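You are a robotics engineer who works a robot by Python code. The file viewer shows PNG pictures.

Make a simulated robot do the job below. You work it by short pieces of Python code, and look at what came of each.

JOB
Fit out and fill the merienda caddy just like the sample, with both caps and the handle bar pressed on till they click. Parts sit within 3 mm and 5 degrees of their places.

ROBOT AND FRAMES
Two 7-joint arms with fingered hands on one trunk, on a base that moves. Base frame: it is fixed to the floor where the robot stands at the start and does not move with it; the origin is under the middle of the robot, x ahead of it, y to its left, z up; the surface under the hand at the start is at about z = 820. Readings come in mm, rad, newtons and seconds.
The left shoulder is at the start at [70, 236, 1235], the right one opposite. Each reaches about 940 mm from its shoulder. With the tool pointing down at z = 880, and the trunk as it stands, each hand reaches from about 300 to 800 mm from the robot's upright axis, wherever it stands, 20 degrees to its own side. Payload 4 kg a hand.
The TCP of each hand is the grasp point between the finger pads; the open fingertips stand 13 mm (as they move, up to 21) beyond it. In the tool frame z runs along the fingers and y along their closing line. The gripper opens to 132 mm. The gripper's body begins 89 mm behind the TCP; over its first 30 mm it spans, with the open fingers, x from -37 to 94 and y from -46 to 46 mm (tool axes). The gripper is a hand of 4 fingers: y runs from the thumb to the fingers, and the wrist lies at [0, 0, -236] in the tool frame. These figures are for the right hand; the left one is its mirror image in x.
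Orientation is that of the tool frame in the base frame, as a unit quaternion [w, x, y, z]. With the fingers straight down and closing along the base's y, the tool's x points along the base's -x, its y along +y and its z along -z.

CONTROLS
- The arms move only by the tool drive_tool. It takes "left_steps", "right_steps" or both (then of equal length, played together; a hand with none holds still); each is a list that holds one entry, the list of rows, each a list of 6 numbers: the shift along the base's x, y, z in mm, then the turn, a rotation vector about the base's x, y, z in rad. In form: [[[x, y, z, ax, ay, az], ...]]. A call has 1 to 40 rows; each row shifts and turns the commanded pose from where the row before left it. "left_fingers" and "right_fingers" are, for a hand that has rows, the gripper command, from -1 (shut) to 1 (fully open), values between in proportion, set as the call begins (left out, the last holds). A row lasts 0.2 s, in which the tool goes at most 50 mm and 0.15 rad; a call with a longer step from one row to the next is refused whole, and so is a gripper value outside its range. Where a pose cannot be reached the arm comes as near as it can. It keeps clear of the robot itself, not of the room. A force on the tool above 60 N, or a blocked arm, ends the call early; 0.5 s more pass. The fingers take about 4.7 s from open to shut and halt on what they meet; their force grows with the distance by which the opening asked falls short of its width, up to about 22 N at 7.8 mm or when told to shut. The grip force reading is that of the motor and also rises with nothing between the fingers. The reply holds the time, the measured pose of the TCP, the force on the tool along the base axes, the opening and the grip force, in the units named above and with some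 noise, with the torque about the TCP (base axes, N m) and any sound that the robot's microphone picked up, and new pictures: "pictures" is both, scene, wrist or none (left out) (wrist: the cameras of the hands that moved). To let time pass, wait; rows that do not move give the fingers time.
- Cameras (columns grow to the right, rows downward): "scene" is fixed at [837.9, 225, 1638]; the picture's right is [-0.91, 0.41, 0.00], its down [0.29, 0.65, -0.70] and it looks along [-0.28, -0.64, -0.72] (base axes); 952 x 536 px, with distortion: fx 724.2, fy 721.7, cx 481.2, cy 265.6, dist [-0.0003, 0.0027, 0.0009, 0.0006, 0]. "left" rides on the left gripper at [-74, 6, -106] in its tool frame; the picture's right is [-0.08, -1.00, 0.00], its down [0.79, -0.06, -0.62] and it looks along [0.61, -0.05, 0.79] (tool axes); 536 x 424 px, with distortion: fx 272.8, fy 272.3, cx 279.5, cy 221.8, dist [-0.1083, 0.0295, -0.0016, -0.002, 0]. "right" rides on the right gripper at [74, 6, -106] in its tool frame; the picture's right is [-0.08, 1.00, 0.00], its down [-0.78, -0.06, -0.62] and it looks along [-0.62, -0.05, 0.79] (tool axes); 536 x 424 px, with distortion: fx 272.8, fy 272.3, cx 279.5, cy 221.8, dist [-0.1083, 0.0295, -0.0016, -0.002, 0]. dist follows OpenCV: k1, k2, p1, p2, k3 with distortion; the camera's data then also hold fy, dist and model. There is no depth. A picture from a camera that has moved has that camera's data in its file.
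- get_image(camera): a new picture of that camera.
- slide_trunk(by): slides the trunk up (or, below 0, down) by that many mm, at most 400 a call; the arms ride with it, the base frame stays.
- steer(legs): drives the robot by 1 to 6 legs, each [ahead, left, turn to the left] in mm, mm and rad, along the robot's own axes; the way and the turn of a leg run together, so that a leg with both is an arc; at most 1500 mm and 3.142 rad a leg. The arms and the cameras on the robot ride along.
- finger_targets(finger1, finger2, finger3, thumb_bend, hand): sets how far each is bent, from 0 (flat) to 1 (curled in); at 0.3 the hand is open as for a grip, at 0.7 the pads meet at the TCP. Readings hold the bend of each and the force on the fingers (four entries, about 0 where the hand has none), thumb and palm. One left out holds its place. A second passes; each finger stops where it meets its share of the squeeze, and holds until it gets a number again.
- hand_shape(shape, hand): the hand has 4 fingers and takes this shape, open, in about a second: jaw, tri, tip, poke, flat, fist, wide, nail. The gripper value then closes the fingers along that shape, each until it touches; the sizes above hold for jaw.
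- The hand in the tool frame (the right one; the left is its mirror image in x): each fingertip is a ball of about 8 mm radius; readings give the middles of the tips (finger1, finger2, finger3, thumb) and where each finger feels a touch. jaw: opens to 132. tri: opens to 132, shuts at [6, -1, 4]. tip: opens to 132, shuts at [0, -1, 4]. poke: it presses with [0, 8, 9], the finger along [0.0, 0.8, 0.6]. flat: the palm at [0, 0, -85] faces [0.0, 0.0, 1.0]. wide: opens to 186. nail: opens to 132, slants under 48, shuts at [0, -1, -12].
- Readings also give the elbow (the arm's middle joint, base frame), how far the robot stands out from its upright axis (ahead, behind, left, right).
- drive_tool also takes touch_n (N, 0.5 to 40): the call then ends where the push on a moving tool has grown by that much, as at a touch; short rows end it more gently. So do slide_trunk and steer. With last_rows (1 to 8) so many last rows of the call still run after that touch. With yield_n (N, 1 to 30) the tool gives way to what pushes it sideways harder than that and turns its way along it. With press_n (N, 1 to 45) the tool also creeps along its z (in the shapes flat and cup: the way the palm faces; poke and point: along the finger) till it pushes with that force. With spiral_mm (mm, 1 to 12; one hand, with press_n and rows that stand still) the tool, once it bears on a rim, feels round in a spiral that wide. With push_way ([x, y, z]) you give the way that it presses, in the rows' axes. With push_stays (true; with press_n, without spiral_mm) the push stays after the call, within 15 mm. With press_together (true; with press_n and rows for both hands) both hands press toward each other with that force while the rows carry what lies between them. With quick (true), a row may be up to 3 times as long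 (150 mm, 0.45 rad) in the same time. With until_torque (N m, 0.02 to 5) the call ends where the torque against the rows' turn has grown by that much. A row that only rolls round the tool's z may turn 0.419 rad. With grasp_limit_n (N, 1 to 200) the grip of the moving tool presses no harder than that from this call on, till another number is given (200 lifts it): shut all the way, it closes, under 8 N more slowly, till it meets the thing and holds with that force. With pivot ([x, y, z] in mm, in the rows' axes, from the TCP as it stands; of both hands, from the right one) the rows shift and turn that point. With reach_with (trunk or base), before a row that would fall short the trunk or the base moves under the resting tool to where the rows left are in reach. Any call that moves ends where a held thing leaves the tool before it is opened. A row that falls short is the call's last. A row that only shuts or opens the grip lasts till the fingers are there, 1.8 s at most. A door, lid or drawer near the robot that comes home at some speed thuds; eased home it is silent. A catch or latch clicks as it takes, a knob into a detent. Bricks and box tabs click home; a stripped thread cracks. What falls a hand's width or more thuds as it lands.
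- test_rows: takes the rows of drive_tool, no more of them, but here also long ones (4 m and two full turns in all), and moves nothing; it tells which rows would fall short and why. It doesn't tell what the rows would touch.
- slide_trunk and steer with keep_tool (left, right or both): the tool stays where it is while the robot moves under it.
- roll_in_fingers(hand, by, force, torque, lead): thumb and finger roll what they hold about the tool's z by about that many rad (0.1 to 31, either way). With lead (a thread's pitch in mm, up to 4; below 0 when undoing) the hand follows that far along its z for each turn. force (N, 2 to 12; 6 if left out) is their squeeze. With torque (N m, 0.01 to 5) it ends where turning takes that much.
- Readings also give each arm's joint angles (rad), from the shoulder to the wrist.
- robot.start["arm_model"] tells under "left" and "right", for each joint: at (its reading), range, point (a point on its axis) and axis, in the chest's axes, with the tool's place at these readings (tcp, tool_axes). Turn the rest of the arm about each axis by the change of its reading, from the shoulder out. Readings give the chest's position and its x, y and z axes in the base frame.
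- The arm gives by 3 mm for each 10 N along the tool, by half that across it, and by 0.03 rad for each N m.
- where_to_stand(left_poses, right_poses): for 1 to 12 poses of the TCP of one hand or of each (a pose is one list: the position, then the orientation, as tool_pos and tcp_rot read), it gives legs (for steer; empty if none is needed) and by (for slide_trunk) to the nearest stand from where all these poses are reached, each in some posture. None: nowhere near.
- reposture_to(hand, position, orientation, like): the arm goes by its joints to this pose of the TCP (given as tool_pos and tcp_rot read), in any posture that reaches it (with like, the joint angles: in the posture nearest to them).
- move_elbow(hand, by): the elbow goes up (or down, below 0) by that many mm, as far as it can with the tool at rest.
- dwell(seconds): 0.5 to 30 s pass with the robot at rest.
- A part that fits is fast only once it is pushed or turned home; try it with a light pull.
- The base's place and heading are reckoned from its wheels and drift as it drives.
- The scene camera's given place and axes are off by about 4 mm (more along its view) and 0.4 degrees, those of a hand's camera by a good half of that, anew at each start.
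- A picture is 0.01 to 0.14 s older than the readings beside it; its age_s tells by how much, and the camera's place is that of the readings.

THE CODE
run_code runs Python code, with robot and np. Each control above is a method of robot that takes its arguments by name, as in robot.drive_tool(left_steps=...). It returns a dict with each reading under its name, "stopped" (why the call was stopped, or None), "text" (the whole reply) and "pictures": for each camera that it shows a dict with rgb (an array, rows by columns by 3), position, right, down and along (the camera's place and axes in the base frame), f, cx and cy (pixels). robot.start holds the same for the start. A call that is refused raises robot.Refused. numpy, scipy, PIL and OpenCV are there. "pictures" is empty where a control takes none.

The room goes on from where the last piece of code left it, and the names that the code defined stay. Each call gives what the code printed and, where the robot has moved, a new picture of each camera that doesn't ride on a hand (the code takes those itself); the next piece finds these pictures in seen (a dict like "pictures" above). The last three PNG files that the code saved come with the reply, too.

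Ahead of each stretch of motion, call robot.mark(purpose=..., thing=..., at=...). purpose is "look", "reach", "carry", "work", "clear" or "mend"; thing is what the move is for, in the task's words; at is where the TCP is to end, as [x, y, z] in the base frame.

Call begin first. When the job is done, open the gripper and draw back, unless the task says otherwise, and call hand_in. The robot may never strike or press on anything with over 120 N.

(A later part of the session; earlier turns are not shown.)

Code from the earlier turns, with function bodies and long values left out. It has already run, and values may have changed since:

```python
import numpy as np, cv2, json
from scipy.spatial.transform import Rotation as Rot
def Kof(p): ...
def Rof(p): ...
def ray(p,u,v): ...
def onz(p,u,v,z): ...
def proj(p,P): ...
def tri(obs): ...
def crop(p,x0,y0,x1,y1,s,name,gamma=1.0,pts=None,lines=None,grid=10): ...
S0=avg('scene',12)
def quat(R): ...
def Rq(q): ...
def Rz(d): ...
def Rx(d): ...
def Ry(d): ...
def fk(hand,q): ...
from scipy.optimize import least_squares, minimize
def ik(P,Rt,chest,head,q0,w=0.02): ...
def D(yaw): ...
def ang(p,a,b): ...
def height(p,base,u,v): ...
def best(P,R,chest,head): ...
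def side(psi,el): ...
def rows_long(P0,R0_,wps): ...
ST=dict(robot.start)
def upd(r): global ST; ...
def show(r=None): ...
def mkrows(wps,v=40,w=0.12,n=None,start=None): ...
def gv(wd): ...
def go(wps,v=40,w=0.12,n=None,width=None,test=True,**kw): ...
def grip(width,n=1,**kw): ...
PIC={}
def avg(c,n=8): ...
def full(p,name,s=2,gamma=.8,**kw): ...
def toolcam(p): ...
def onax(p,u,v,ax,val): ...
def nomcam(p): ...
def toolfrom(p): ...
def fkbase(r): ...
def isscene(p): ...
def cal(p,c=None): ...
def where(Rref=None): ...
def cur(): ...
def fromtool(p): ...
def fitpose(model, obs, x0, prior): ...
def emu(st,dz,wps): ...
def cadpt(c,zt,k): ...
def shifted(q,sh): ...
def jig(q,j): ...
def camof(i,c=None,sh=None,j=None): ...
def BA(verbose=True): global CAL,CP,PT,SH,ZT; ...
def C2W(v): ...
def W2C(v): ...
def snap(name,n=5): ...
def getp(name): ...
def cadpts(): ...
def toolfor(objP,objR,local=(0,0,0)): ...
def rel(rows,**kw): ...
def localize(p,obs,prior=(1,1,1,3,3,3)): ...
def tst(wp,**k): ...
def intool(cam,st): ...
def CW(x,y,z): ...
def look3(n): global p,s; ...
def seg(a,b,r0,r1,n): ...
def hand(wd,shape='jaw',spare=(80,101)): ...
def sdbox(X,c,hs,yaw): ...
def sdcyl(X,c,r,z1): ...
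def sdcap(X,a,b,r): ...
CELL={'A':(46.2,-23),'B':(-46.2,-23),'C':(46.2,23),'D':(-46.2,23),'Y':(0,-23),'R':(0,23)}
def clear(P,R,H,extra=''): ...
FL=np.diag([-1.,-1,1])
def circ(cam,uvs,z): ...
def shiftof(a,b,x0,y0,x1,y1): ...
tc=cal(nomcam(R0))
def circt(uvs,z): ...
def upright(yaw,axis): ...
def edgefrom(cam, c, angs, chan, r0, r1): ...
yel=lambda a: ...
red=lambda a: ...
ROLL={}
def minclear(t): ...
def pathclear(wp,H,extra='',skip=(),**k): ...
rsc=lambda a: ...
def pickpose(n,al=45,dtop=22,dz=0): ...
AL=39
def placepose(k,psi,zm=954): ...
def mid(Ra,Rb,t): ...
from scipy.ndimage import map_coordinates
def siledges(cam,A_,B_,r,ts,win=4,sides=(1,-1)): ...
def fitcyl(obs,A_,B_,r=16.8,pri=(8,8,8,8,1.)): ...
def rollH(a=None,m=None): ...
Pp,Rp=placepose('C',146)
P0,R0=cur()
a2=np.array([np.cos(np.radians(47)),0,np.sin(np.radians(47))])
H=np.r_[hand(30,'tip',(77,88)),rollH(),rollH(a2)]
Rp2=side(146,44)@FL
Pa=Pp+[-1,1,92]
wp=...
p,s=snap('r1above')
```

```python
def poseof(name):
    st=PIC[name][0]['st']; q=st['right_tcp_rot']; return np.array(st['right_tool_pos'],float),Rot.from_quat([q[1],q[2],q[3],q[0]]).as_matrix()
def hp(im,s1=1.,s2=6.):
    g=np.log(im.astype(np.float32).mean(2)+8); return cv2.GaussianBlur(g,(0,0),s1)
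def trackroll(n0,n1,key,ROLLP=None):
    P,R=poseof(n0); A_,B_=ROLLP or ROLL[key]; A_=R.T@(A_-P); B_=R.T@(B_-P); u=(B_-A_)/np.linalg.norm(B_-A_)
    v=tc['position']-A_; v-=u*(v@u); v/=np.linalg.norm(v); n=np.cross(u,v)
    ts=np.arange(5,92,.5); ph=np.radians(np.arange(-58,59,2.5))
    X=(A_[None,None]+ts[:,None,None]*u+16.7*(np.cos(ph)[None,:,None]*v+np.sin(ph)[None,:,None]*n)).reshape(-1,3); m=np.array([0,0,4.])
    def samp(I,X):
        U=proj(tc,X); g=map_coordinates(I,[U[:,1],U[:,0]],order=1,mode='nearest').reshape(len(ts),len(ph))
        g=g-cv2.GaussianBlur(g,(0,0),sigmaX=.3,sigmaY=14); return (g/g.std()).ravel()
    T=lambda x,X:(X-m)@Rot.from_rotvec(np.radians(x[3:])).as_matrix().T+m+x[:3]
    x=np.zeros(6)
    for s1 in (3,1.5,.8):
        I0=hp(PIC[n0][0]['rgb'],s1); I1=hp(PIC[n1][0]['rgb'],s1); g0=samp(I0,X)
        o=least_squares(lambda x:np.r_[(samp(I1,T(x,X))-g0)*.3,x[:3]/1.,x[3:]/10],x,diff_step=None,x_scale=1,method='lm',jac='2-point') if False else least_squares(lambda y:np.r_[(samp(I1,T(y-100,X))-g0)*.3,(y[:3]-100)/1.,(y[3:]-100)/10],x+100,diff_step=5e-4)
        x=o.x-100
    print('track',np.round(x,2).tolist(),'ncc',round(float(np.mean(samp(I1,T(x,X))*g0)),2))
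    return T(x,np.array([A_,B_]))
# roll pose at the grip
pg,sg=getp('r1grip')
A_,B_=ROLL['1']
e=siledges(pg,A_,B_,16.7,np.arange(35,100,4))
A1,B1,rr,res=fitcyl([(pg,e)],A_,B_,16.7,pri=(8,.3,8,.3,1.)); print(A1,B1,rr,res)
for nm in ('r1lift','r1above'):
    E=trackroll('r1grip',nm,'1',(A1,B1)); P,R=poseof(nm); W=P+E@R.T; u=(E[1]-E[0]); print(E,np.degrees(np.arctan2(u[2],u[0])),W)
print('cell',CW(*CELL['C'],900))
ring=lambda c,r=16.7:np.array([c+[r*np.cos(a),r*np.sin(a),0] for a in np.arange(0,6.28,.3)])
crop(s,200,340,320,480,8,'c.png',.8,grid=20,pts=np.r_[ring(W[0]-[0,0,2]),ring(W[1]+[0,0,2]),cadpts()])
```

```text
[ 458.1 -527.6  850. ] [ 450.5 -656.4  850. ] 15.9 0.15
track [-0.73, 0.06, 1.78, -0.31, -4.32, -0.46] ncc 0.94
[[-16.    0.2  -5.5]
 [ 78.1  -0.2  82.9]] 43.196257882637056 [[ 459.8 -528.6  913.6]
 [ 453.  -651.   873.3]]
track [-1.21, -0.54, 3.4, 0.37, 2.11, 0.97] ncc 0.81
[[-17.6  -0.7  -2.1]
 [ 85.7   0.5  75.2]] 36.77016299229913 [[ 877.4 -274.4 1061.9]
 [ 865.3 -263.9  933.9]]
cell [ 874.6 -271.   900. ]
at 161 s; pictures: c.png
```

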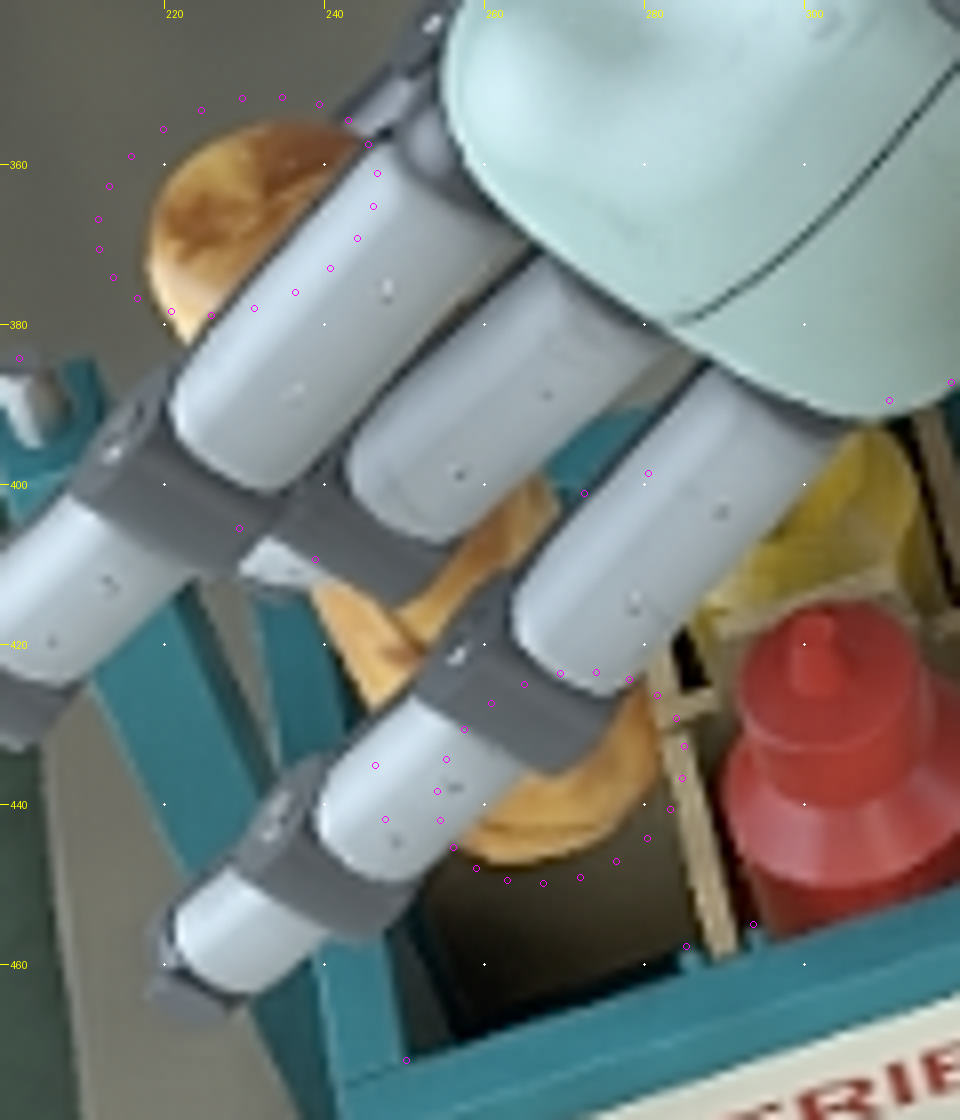

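```python
P,R=cur(); Pg,Rg=poseof('r1grip')
At,Bt=Rg.T@(A1-Pg),Rg.T@(B1-Pg); print(At,Bt)
Aw,Bw=P+R@At,P+R@Bt
eh=siledges(p,Aw,Bw,16,np.arange(35,100,4))
es=[(219.3,377),(222.3,382),(239,414),(245.3,426.5),(267.3,399.5),(269.5,404),(281.3,428)]
A2,B2,rr,res=fitcyl([(p,eh),(s,es*2)],Aw,Bw,16); print(Aw,Bw,'\n',A2,B2,rr,res)
u=R.T@(B2-A2); print(np.degrees(np.arctan2(u[2],u[0])),np.degrees(u[1]/129),R.T@(A2-P),R.T@(B2-P))
crop(s,200,340,320,480,8,'c.png',.8,grid=20,pts=np.r_[ring(A2-[0,0,2],15.5),ring(B2+[0,0,2],15.5),cadpts()])
```

```text
[-16.1   0.1  -6.1] [84.4  0.  74.9]
[ 874.5 -271.6 1063.6] [ 865.7 -264.7  935. ] 
 [ 874.6 -271.4 1063.6] [ 866.9 -266.2  934.9] 15.6 0.16
39.68409922335326 -0.3759920096689038 [-16.1   0.3  -6.1] [83.3 -0.6 76.4]
at 161 s; pictures: c.png
```

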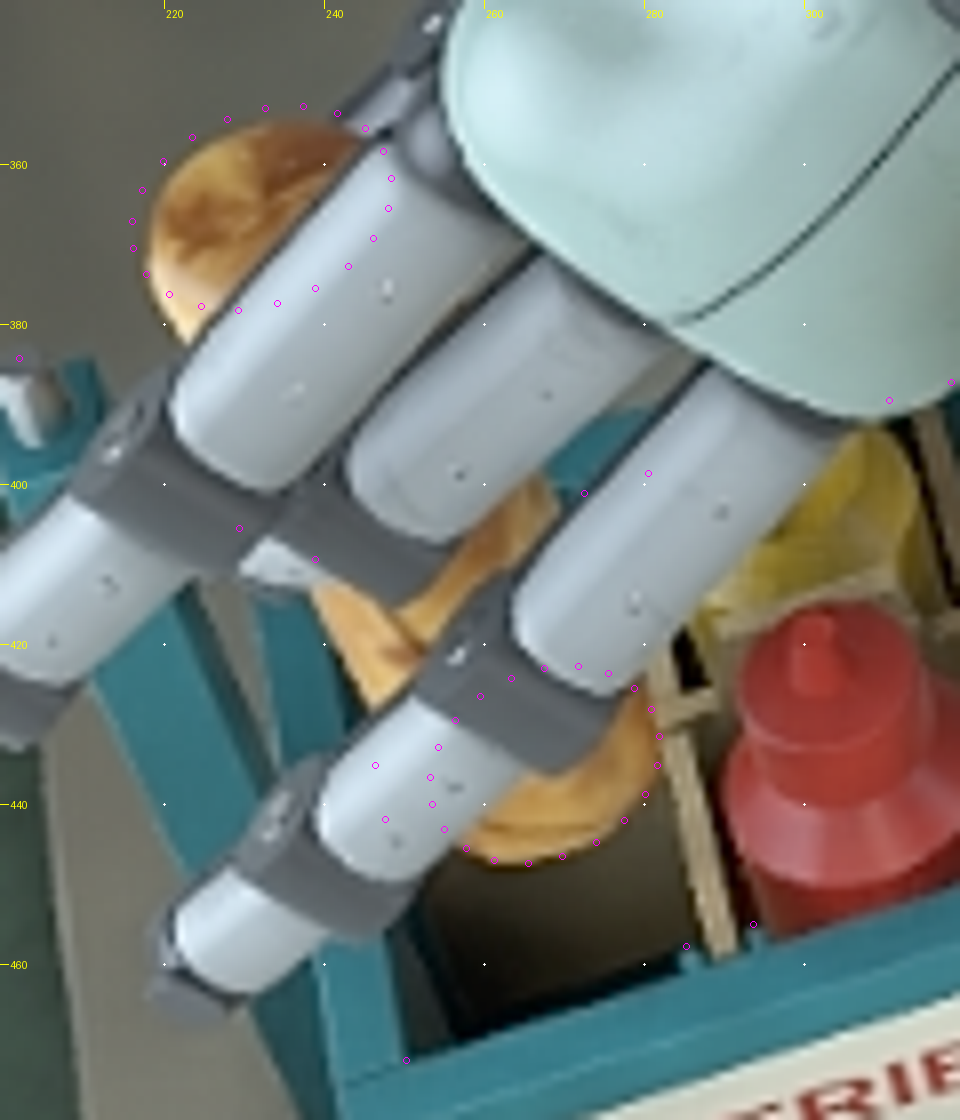

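```python
def rollpose(k,psi,zb,At,Bt):
    u=(Bt-At)/np.linalg.norm(Bt-At); R=side(psi,AL)@FL; w=R@u; v=np.cross(w,[0,0,-1.]); R=Rot.from_rotvec(v).as_matrix()@R
    return CW(*CELL[k],zb)-R@Bt,R
At,Bt=np.array([-16.1,.2,-6.1]),np.array([83.6,-.4,76.0])
H=np.r_[hand(30,'tip',(77,88))]
Pb,Rb=rollpose('C',146,912,At,Bt); Pc,_=rollpose('C',146,872,At,Bt); Pd,_=rollpose('C',146,845,At,Bt)
print(Pb,Pd); pathclear([(Pb,Rb),(Pd,Rb)],H,'YR',v=10); print(tst([(Pb,Rb),(Pd,Rb)],v=10))
r=go([(Pb,Rb)],v=10,w=.04)
P,R=where(Rb); print(P+R@At,P+R@Bt)
p,s=snap('r1mouth')
crop(s,200,350,330,490,7,'c.png',.8,grid=20,pts=np.r_[ring(P+R@At-[0,0,2],15.5),ring(P+R@Bt+[0,0,2],15.5),cadpts()]); full(p,'a.png',pts=cadpts())
```

```text
[ 870.  -268.  1024.8] [ 870.  -268.   957.8]
45:post+ 43:post+ 37:post+ 34:post+ 32:post+ 32:post+ 32:post+ 32:post+ 26:R 20:R 19:R
(11, 'every row is in reach')
t 162.0 stop: None | P [867.7, -266.0, 1025.1] q [0.406, 0.265, 0.866, -0.124] F [0.5, 0.6, -1.3] T [-0.02, 0.0, 0.01] w 29.1 g 11.0
   tips [[23.6, 78.1, 4.5], [0.5, 21.9, 5.4], [-23.2, 77.2, 3.7], [-0.1, -23.1, 3.5]] ff [0.1, 9.4, 0.1, 0.0, 9.3, 0.0] q [-0.401, 1.857, -0.059, 1.854, -1.148, -0.747, 1.709] chest [80.8, -0.3, 1315.5]
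   extra {'right_touch': [None, [0.5, 16.2, 4.5], None, [0.1, -16.4, 2.9]], "right joints allow a turn about the tool's z of": [1.571, -5.061]}
world TCP [ 867.7 -266.  1025.1] [-0.03, 0.38, -0.02]
[ 872.5 -269.  1041.4] [ 871.6 -269.1  912.2]
at 162 s; pictures: scene, c.png, a.png
```

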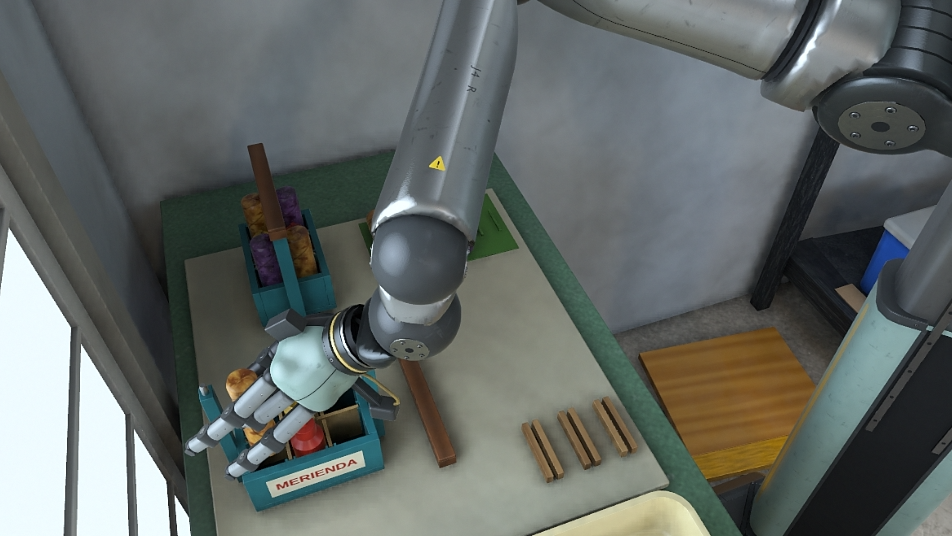

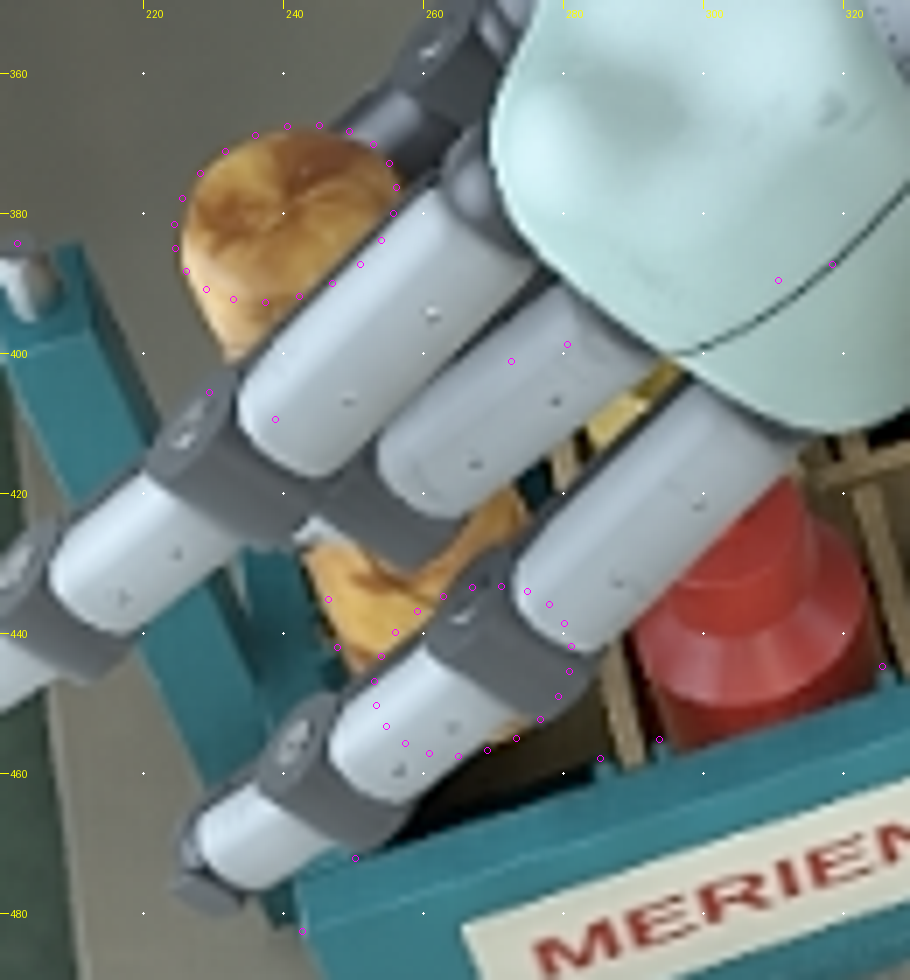

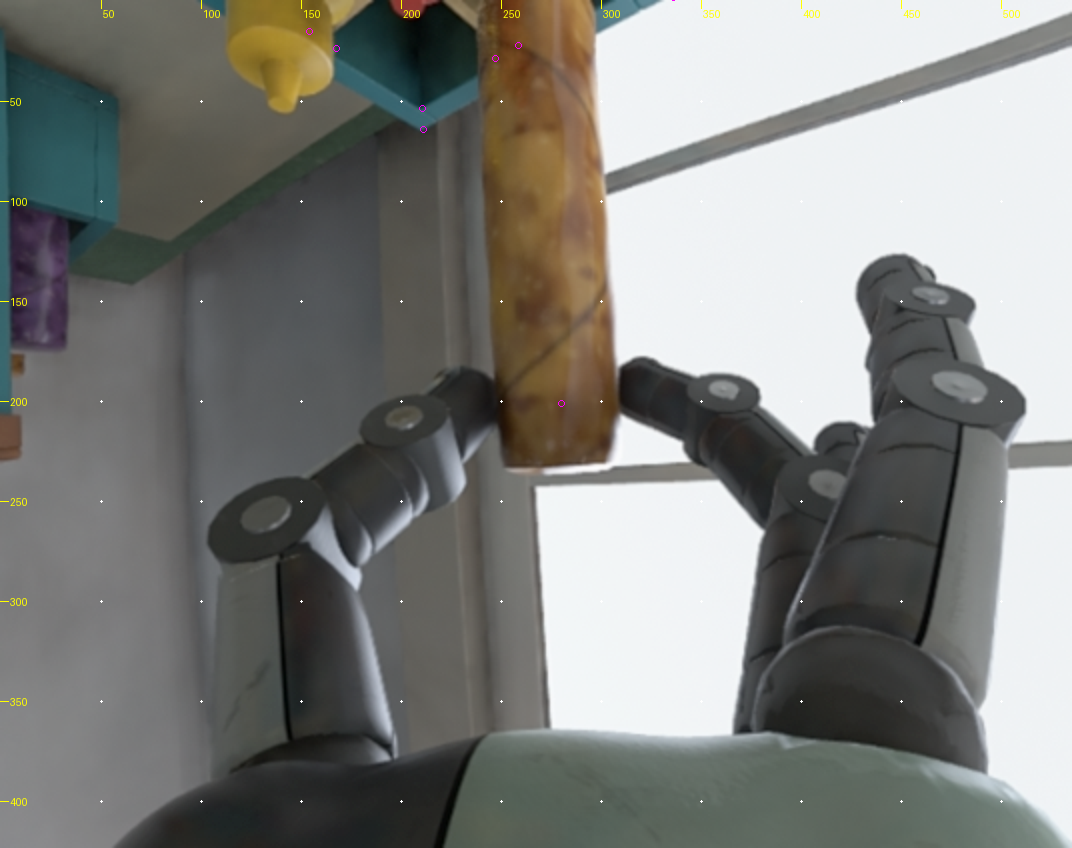

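```python
r=rel([[1.5,-1.1,-3],[0.9,-.6,-4.5]]+[[0,0,-5]]*10,touch_n=3.5)
P,R=where(Rb); print(P+R@At,P+R@Bt,CW(*CELL['C'],845))
```

```text
t 164.7 stop: None | P [869.5, -267.6, 969.1] q [0.406, 0.264, 0.866, -0.124] F [0.3, 0.0, -0.7] T [0.01, -0.05, 0.06] w 29.1 g 10.8
   tips [[23.6, 78.1, 4.5], [0.5, 21.9, 5.4], [-23.2, 77.2, 3.7], [-0.1, -23.1, 3.5]] ff [0.0, 9.3, 0.0, 0.0, 9.4, 0.0] q [-0.73, 1.845, 0.115, 1.78, -1.011, -0.799, 1.698] chest [81.1, -0.1, 1315.5]
   extra {'right_touch': [None, [-0.9, 15.9, 4.9], None, [-0.9, -15.5, 2.9]], "right joints allow a turn about the tool's z of": [1.396, -5.236]}
world TCP [ 869.5 -267.6  969.1] [-0.08, 0.4, 0.08]
[ 874.3 -270.6  985.4] [ 873.4 -270.7  856.2] [ 874.6 -271.   845. ]
at 165 s; pictures: scene
```

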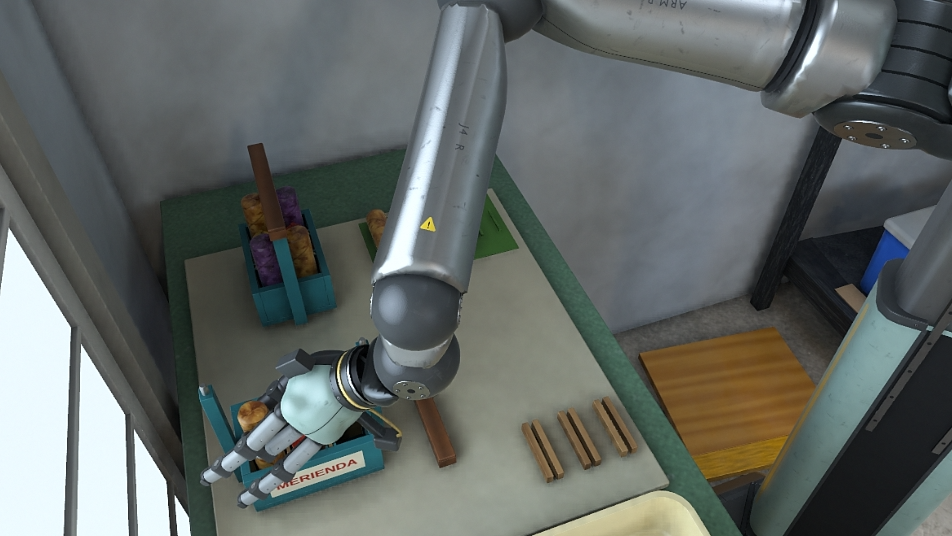

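```python
r=rel([[.5,-.2,-3],[0,0,-3],[0,0,-2]]+[[0,0,-1.2]]*7,touch_n=2.0)
P,R=where(Rb); print(P+R@At,P+R@Bt,CW(*CELL['C'],845))
p,s=snap('r1down')
crop(s,200,370,330,510,7,'c.png',.8,grid=20,pts=np.r_[ring(P+R@At-[0,0,2],15.5),cadpts()]); full(p,'a.png',pts=cadpts())
```

```text
t 167.5 stop: stopped in row 10 (right hand): the force on the tool changed by as much as was asked; the commanded pose now lies on the row's line, as far along as the tool got | P [869.5, -268.7, 952.9] q [0.407, 0.264, 0.866, -0.123] F [1.1, 0.0, -0.1] T [0.0, -0.03, -0.04] w 29.1 g 11.1
   tips [[23.6, 78.1, 4.5], [0.5, 21.9, 5.4], [-23.2, 77.2, 3.7], [-0.1, -23.1, 3.5]] ff [0.0, 9.4, 0.1, 0.1, 9.4, 0.0] q [-0.815, 1.857, 0.147, 1.756, -0.956, -0.798, 1.696] chest [80.9, -0.1, 1315.4]
   extra {'right_touch': [None, [0.3, 15.8, 5.7], None, [0.1, -15.8, 2.6]], "right joints allow a turn about the tool's z of": [1.396, -5.236], 'stopped in row 10 (right hand)': "the force on the tool changed by as much as was asked; the commanded pose now lies on the row's line, as far along as the tool got"}
world TCP [ 869.5 -268.7  952.9] [-0.01, 0.27, 0.14]
[ 874.2 -271.7  969.2] [ 873.6 -271.7  840. ] [ 874.6 -271.   845. ]
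at 167 s; pictures: scene, c.png, a.png
```

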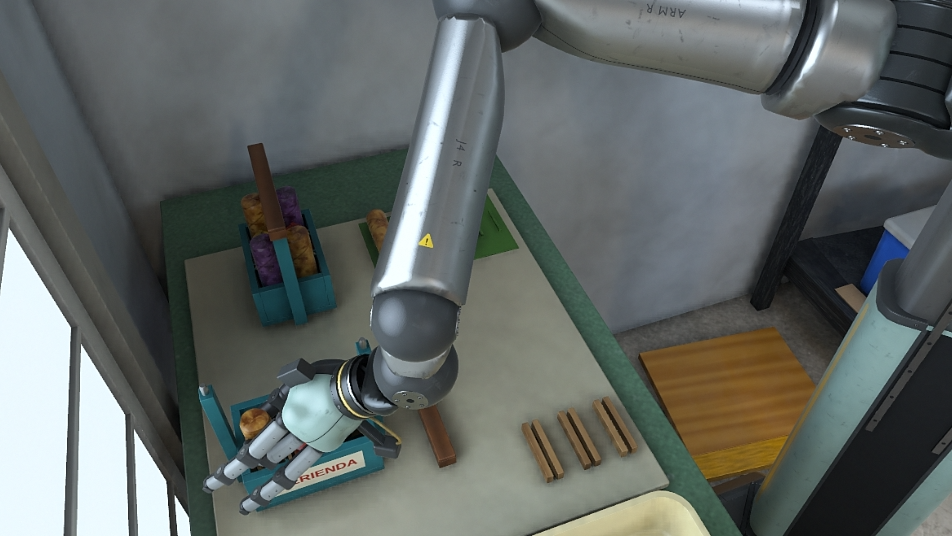

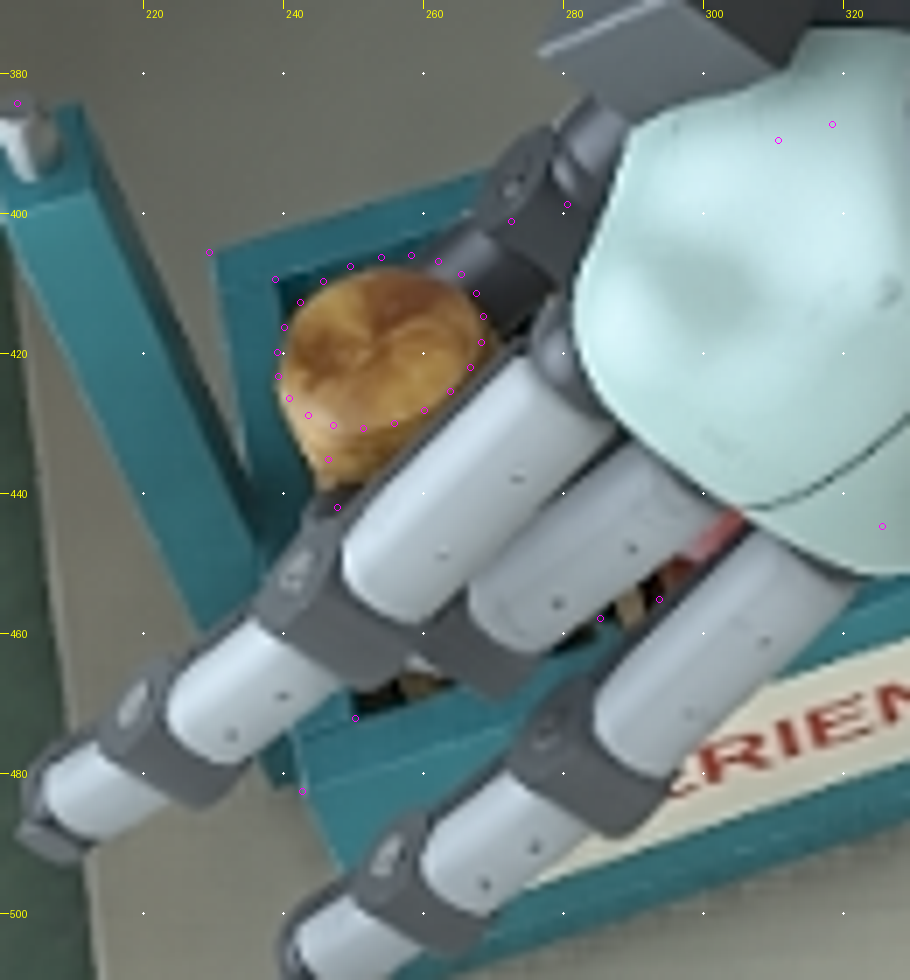

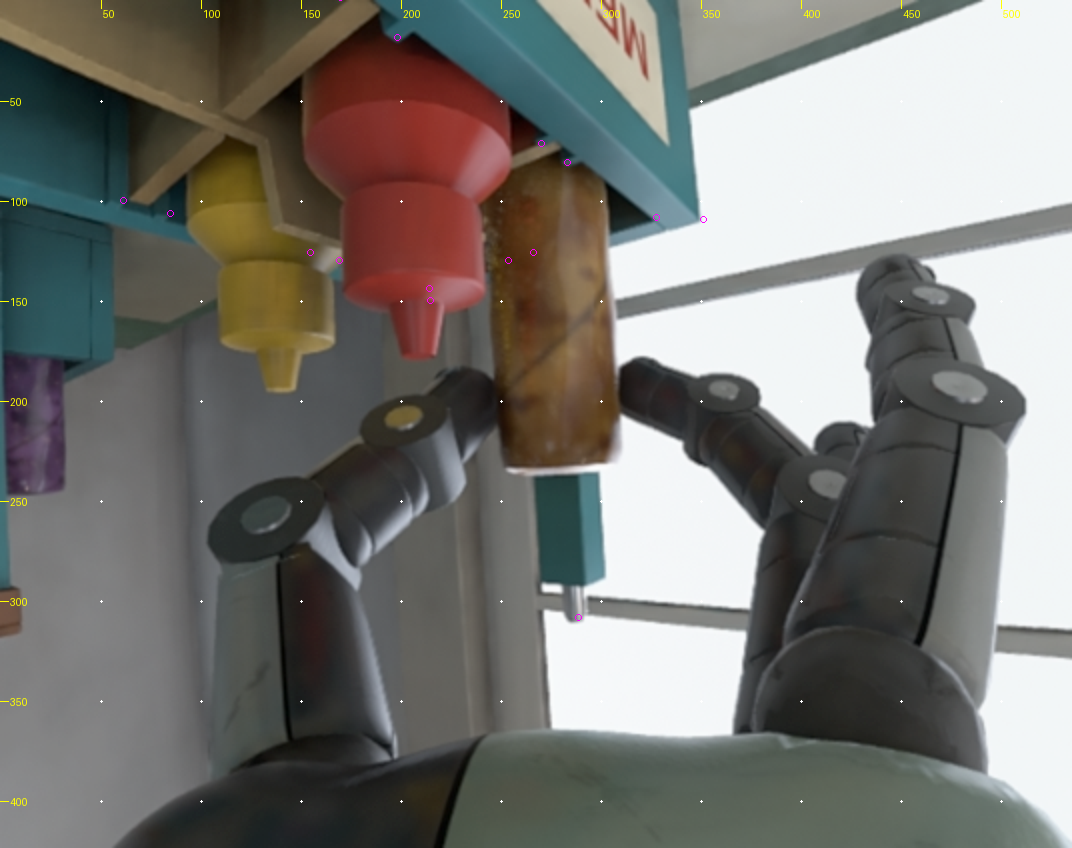

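```python
r=upd(robot.dwell(seconds=0.5)); show(r)
print(shiftof(PIC['r1mouth'][0]['rgb'],PIC['r1down'][0]['rgb'],255,130,300,200))
P,R=cur()
H=hand(46,'tip',(77,88,101))
Pn,Rn=pickpose('2',AL,20,2.5); Pn=Pn+Rn[:,1]*1
print(Pn)
wp=[(P-R[:,2]*25+[0,0,22],R),(P+[-30,5,115],R),(np.array([760,-380,1085.]),mid(Rn,R,.8)),(np.array([570,-490,985.]),mid(Rn,R,.25)),(Pn+[0,12,36],Rn)]
print(tst(wp,v=38,w=.125)); print(pathclear(wp,H,'YR234C',v=38,w=.125))
```

```text
t 168.0 stop: None | P [869.4, -268.7, 952.8] q [0.407, 0.264, 0.866, -0.123] F [-1.0, 0.0, 0.9] T [-0.01, 0.03, -0.03] w 29.1 g 11.5
   tips [[23.6, 78.1, 4.5], [0.5, 21.9, 5.4], [-23.2, 77.2, 3.7], [-0.1, -23.1, 3.5]] ff [0.1, 9.4, 0.1, 0.1, 9.4, 0.1] q [-0.815, 1.857, 0.147, 1.756, -0.956, -0.799, 1.696] chest [80.9, -0.1, 1315.5]
   extra {'right_mean force': [-0.23, 0.0, 0.18], 'right_touch': [None, [-0.3, 16.0, 5.0], None, [-0.1, -15.7, 2.7]]}
Traceback (most recent call last):
  File "code100", line 2, in <module>
    print(shiftof(PIC['r1mouth'][0]['rgb'],PIC['r1down'][0]['rgb'],255,130,300,200))
          ~~~~~~~^^^^^^^^^^^^^^^^^^^^^^^^^^^^^^^^^^^^^^^^^^^^^^^^^^^^^^^^^^^^^^^^^^
  File "code65", line 3, in shiftof
    A=cv2.cvtColor(a['rgb'][y0:y1,x0:x1],cv2.COLOR_RGB2GRAY).astype(np.float32);B=cv2.cvtColor(b['rgb'][y0:y1,x0:x1],cv2.COLOR_RGB2GRAY).astype(np.float32)
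                   ~^^^^^^^
IndexError: only integers, slices (`:`), ellipsis (`...`), numpy.newaxis (`None`) and integer or boolean arrays are valid indices
at 168 s; pictures: scene
```

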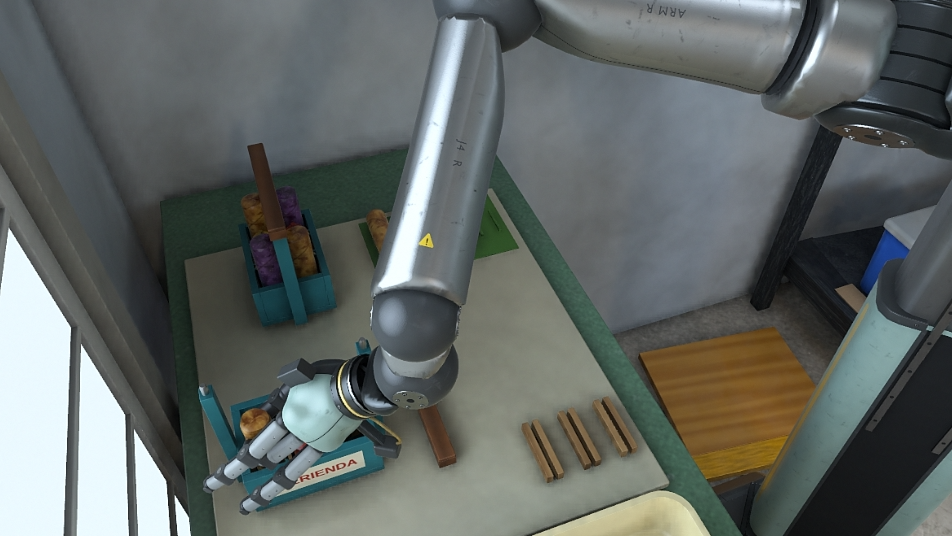

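```python
P,R=cur()
robot.mark(purpose='clear',thing='golden roll',at=[float(x) for x in P+[-15,8,60]])
r=grip(42,n=2)
p,s=snap('r1rel')
crop(s,200,370,330,510,7,'c.png',.8,grid=20,pts=np.r_[ring(CW(*CELL['C'],967),15.5),cadpts()]); full(p,'a.png',pts=cadpts())
P,R=cur()
H=hand(ST['right_gripper_width'],'tip',(77,88,101))
Pn,Rn=pickpose('2',AL,20,2.5); Pn=Pn+Rn[:,1]*1
print(Pn)
wp=[(P+[-8,6,40],R),(P+[-30,5,115],R),(np.array([760,-380,1085.]),mid(Rn,R,.8)),(np.array([570,-490,985.]),mid(Rn,R,.25)),(Pn+[0,12,36],Rn)]
print(tst(wp,v=38,w=.125)); print(pathclear(wp,H,'YR234C',v=38,w=.125))
for sp in (77,88,101): print(sp,clear(Pn,Rn,hand(38,'tip',(sp,)),'34'))
```

```text
t 169.6 stop: None | P [869.4, -268.7, 952.8] q [0.407, 0.264, 0.866, -0.123] F [0.0, -0.2, -0.3] T [0.0, 0.02, 0.0] w 42.8 g 0.0
   tips [[23.4, 102.0, -10.6], [-0.3, 28.4, 5.1], [-22.6, 100.7, -10.5], [-0.1, -30.9, 2.9]] ff [0.0, 0.0, 0.1, 0.0, 0.0, 0.0] q [-0.815, 1.857, 0.147, 1.756, -0.956, -0.799, 1.696] chest [80.9, -0.1, 1315.5]
   extra {'right_mean force': [-0.23, 0.19, 0.24], "right joints allow a turn about the tool's z of": [1.396, -5.236]}
[ 513.5 -549.4  855.6]
(25, 'every row is in reach')
4:C 5:C 14:C 51:C 70:post- 75:post- 52:post- 29:post- 22:post- 24:post- 36:post- 46:post- 67:post- 94:post- 114:sample 118:sample 121:sample 119:table 107:table 93:2 72:2 52:2 34:2 24:3 21:2
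4
77 (-2.5, 'table')
88 (1.4, '3')
101 (1.4, '3')
at 170 s; pictures: scene, c.png, a.png
```

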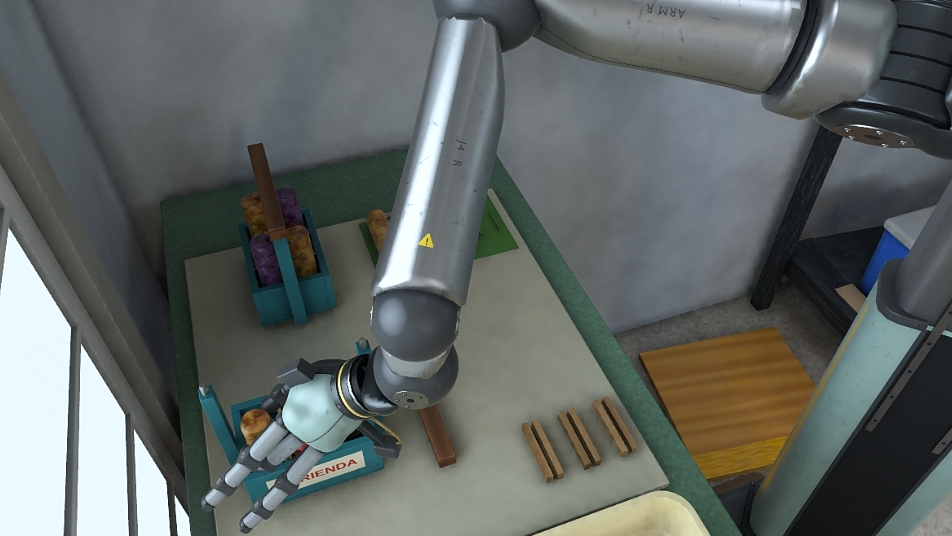

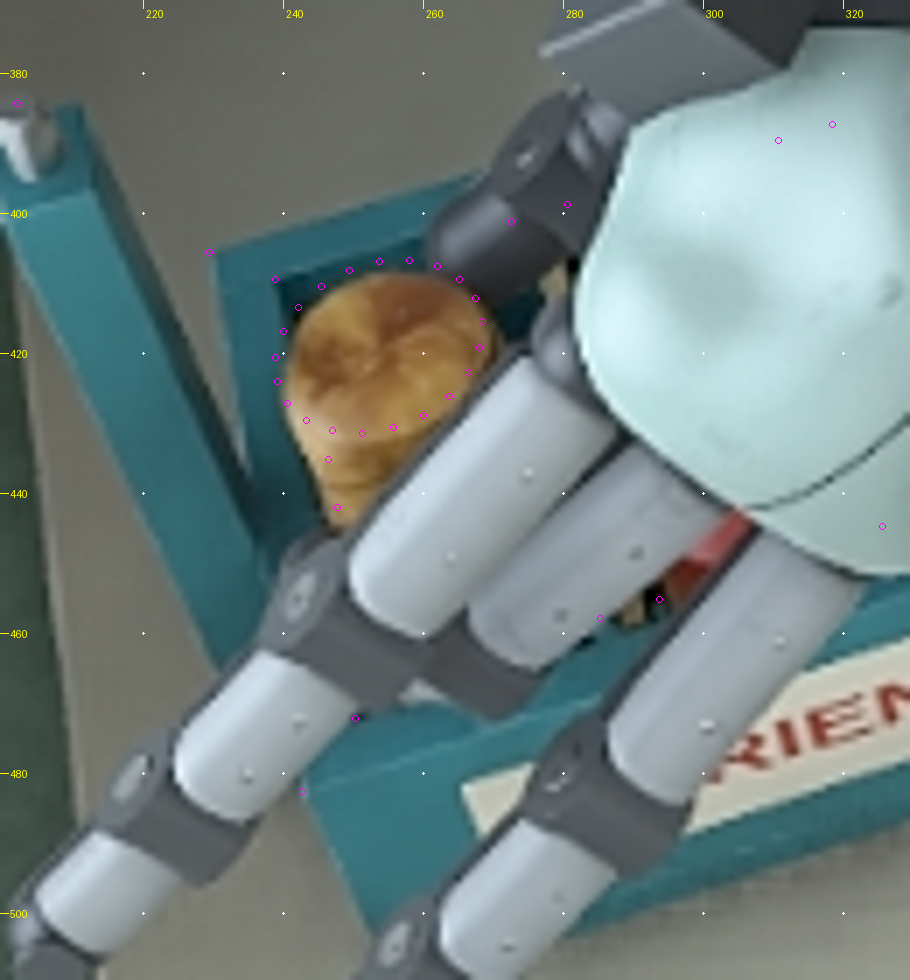

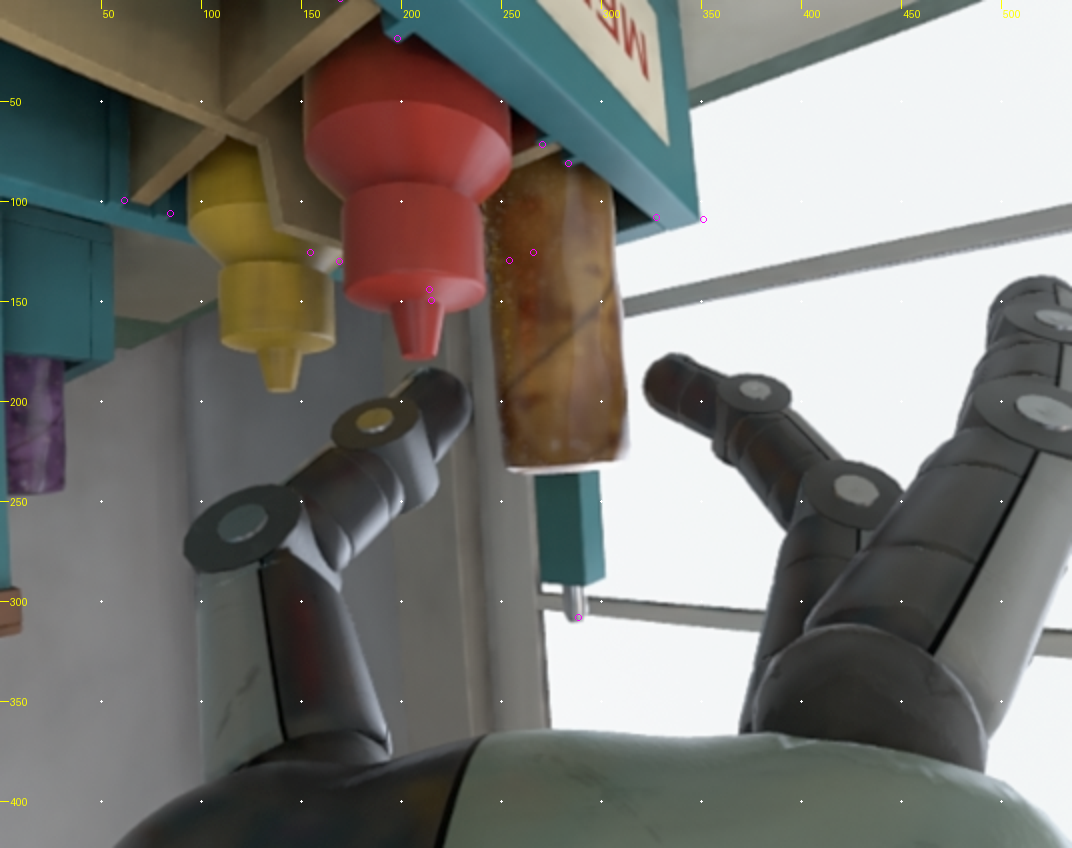

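```python
print([shiftof(S0,s,*b) for b in [(430,190,475,260),(398,198,442,268),(364,205,408,276)]])
wp=[(P+[-8,6,40],R),(P+[-28,5,120],R),(np.array([760,-385,1092.]),mid(Rn,R,.8)),(np.array([570,-490,985.]),mid(Rn,R,.25)),(Pn+[0,10,34],Rn)]
assert pathclear(wp,H,'YR234C',v=38,w=.125)>=3
robot.mark(purpose='reach',thing='purple roll',at=[float(x) for x in Pn])
r=go(wp,v=38,w=.125)
P,R=where(Rn)
p,s=snap('r2pre')
A_,B_=ROLL['2']
e=siledges(p,A_,B_,16.2,np.arange(40,110,4))
A1,B1,rr,res=fitcyl([(p,e)],A_,B_,16.2,pri=(8,.3,8,.3,1.)); print(A1,B1,rr,res)
full(p,'a.png',pts=[A1,B1,A1+[0,0,16],B1+[0,0,16]]); crop(s,180,330,400,520,5,'c.png',.8,grid=20,pts=ring(CW(*CELL['C'],967),15.5))
```

```text
Traceback (most recent call last):
  File "code102", line 1, in <module>
    print([shiftof(S0,s,*b) for b in [(430,190,475,260),(398,198,442,268),(364,205,408,276)]])
           ~~~~~~~^^^^^^^^^
  File "code65", line 4, in shiftof
    cc,W_=cv2.findTransformECC(A,B,np.eye(2,3,dtype=np.float32),cv2.MOTION_TRANSLATION,(3,100,1e-5),None,1); return round(cc,3),W_[:,2].round(2).tolist()
          ~~~~~~~~~~~~~~~~~~~~^^^^^^^^^^^^^^^^^^^^^^^^^^^^^^^^^^^^^^^^^^^^^^^^^^^^^^^^^^^^^^^^^^^^^^^^^^^^^
cv2.error: OpenCV(4.12.0) /io/opencv/modules/video/src/ecc.cpp:574: error: (-7:Iterations do not converge) NaN encountered. in function 'findTransformECC'
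at 170 s; pictures: none, as the robot has not moved
```

```python
P,R=cur()
wp=[(P+[-8,6,40],R),(P+[-28,5,120],R),(np.array([760,-385,1092.]),mid(Rn,R,.8)),(np.array([570,-490,985.]),mid(Rn,R,.25)),(Pn+[0,10,34],Rn)]
assert pathclear(wp,H,'YR234C',v=38,w=.125)>=3
robot.mark(purpose='reach',thing='purple roll',at=[float(x) for x in Pn])
r=go(wp,v=38,w=.125)
P,R=where(Rn)
p,s=snap('r2pre')
A_,B_=ROLL['2']
e=siledges(p,A_,B_,16.2,np.arange(40,110,4))
A1,B1,rr,res=fitcyl([(p,e)],A_,B_,16.2,pri=(8,.3,8,.3,1.)); print(A1,B1,rr,res)
full(p,'a.png',pts=[A1,B1,A1+[0,0,16],B1+[0,0,16]]); crop(s,180,330,400,520,5,'c.png',.8,grid=20,pts=ring(CW(*CELL['C'],967),15.5))
```

```text
4:C 5:C 15:C 52:C 74:post- 80:post- 60:post- 37:post- 29:post- 31:post- 44:post- 50:post- 70:post- 95:post- 114:sample 119:sample 122:sample 120:table 108:table 93:2 72:2 51:2 32:2 22:3 19:3
t 175.0 stop: None | P [514.6, -536.8, 889.3] q [-0.243, -0.644, 0.688, -0.23] F [0.2, 0.0, 0.2] T [0.05, -0.01, 0.02] w 42.9 g 0.0
   tips [[23.4, 102.3, -11.9], [-0.3, 28.4, 5.1], [-22.6, 100.7, -10.5], [-0.1, -30.9, 2.9]] ff [0.1, 0.0, 0.1, 0.0, 0.1, 0.0] q [-0.098, 1.967, -1.326, 2.014, -0.693, -0.459, -0.545] chest [80.3, -2.3, 1315.6]
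   extra {"right joints allow a turn about the tool's z of": [3.665, -2.618]}
world TCP [ 514.6 -536.8  889.3] [-0.11, -0.19, 0.03]
[ 516.1 -532.   850. ] [ 504.5 -659.8  850. ] 16.2 0.2
at 175 s; pictures: scene, a.png, c.png
```

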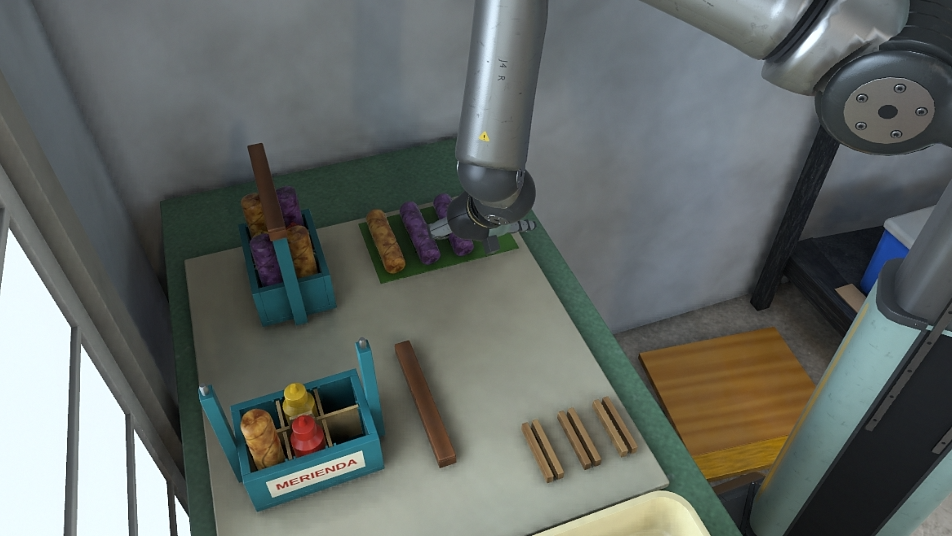

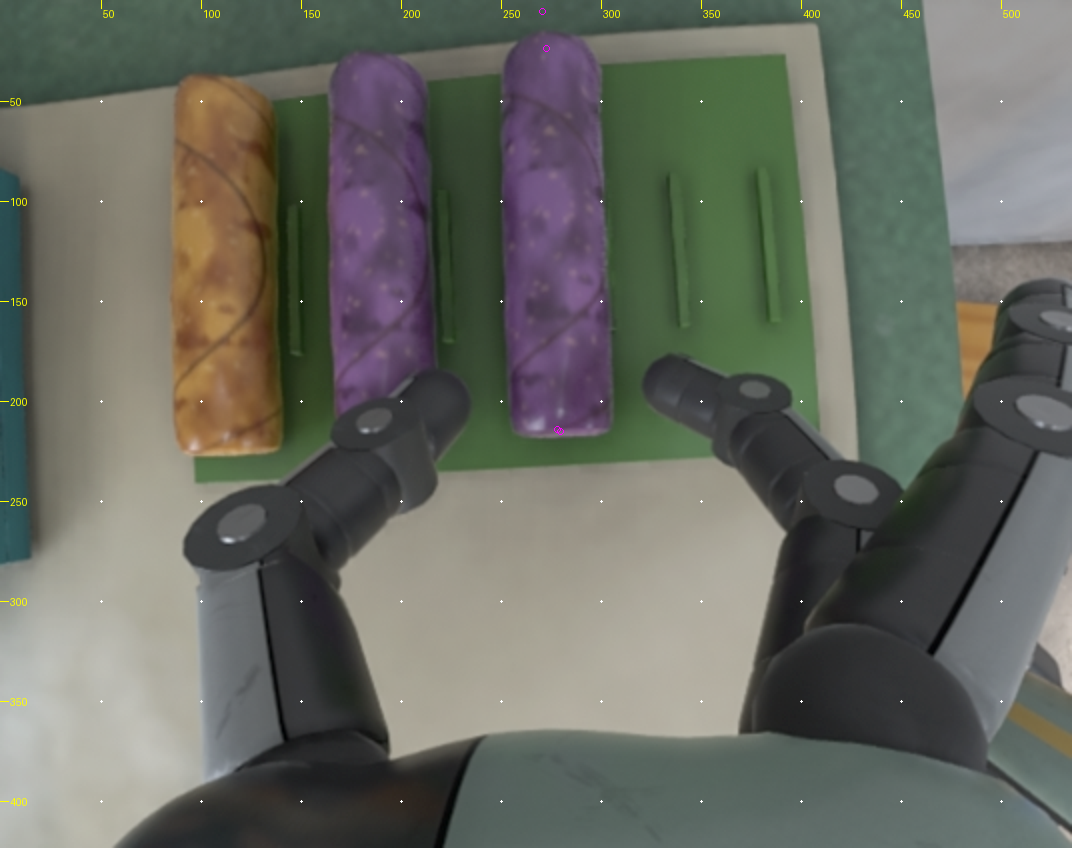

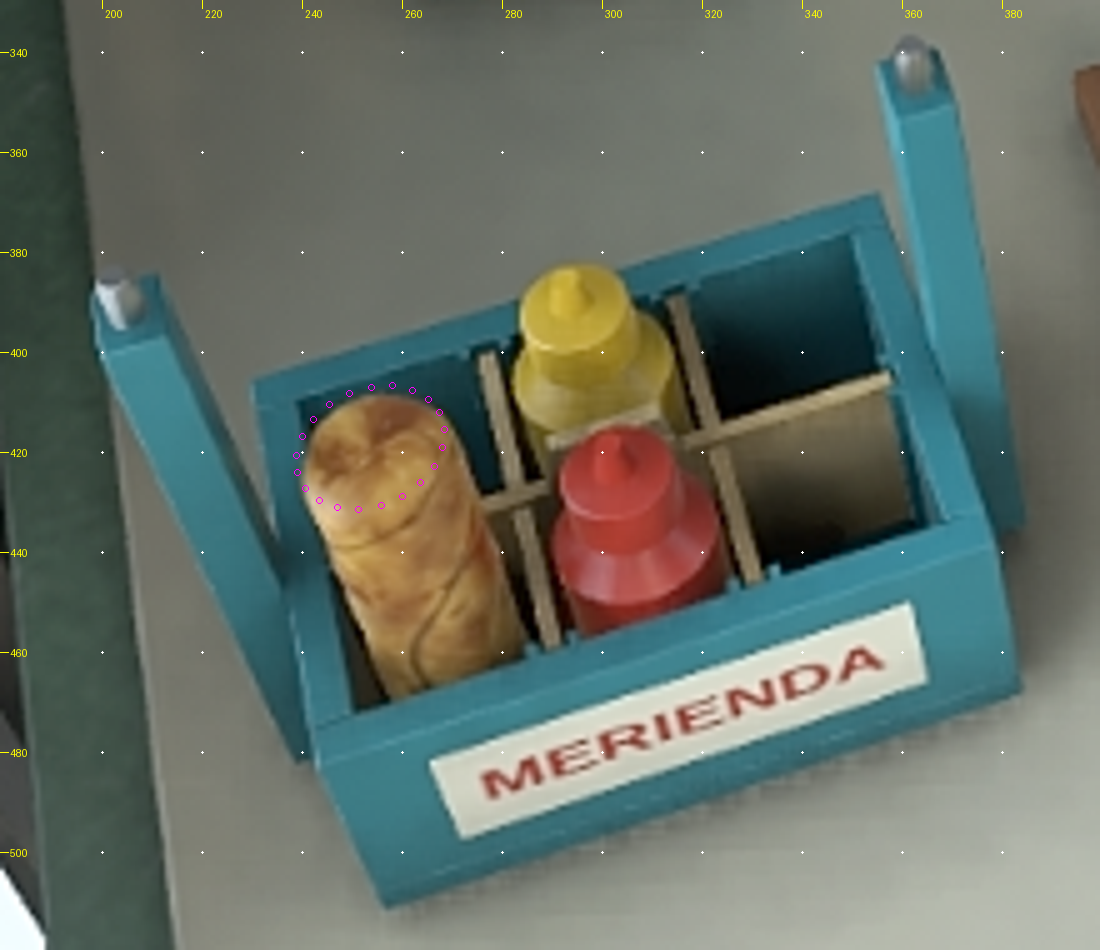

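```python
ROLL['2']=(np.array([515.9,-532,850.]),np.array([505.4,-659.9,850.]))
Pn,Rn=pickpose('2',AL,20,2.5); Pn=Pn+Rn[:,1]*1.5
print(Pn)
wp=[(Pn+[0,3,14],Rn),(Pn+[0,-1,0],Rn)]
pathclear(wp,hand(39,'tip',(101,)),'234',v=8)
r=go(wp,v=8,width=38)
P,R=where(Rn)
p,s=snap('r2at')
A_,B_=ROLL['2']
e=siledges(p,A_,B_,16.2,np.arange(35,100,4))
A1,B1,rr,res=fitcyl([(p,e)],A_,B_,16.2,pri=(8,.3,8,.3,1.)); print(A1,B1,rr,res,R.T@(A1-P),R.T@(B1-P))
full(p,'a.png')
```

```text
[ 513.  -549.3  855.6]
18:2 14:2 9:2 5:2 2:2 1:2 1:2
t 177.3 stop: None | P [513.5, -551.1, 855.9] q [-0.245, -0.638, 0.693, -0.227] F [-0.2, 0.1, 0.7] T [0.02, -0.04, -0.05] w 38.3 g 0.0
   tips [[23.4, 103.3, -13.1], [-0.3, 26.9, 4.6], [-23.2, 103.4, -12.7], [-0.1, -27.3, 3.7]] ff [0.0, 0.1, 0.0, 0.1, 0.6, 0.1] q [-0.113, 1.868, -1.337, 1.906, -0.672, -0.457, -0.559] chest [80.2, -2.2, 1315.6]
   extra {'right_touch': [None, None, None, [-4.1, -45.8, -12.1]], "right joints allow a turn about the tool's z of": [3.665, -2.443]}
world TCP [ 513.5 -551.1  855.9] [-0.06, -0.11, 0.0]
[ 516.9 -532.1  850. ] [ 504.8 -659.8  850. ] 16.5 0.19 [-18.6  -1.8  -7.6] [81.  -0.2 73.3]
at 177 s; pictures: scene, a.png
```

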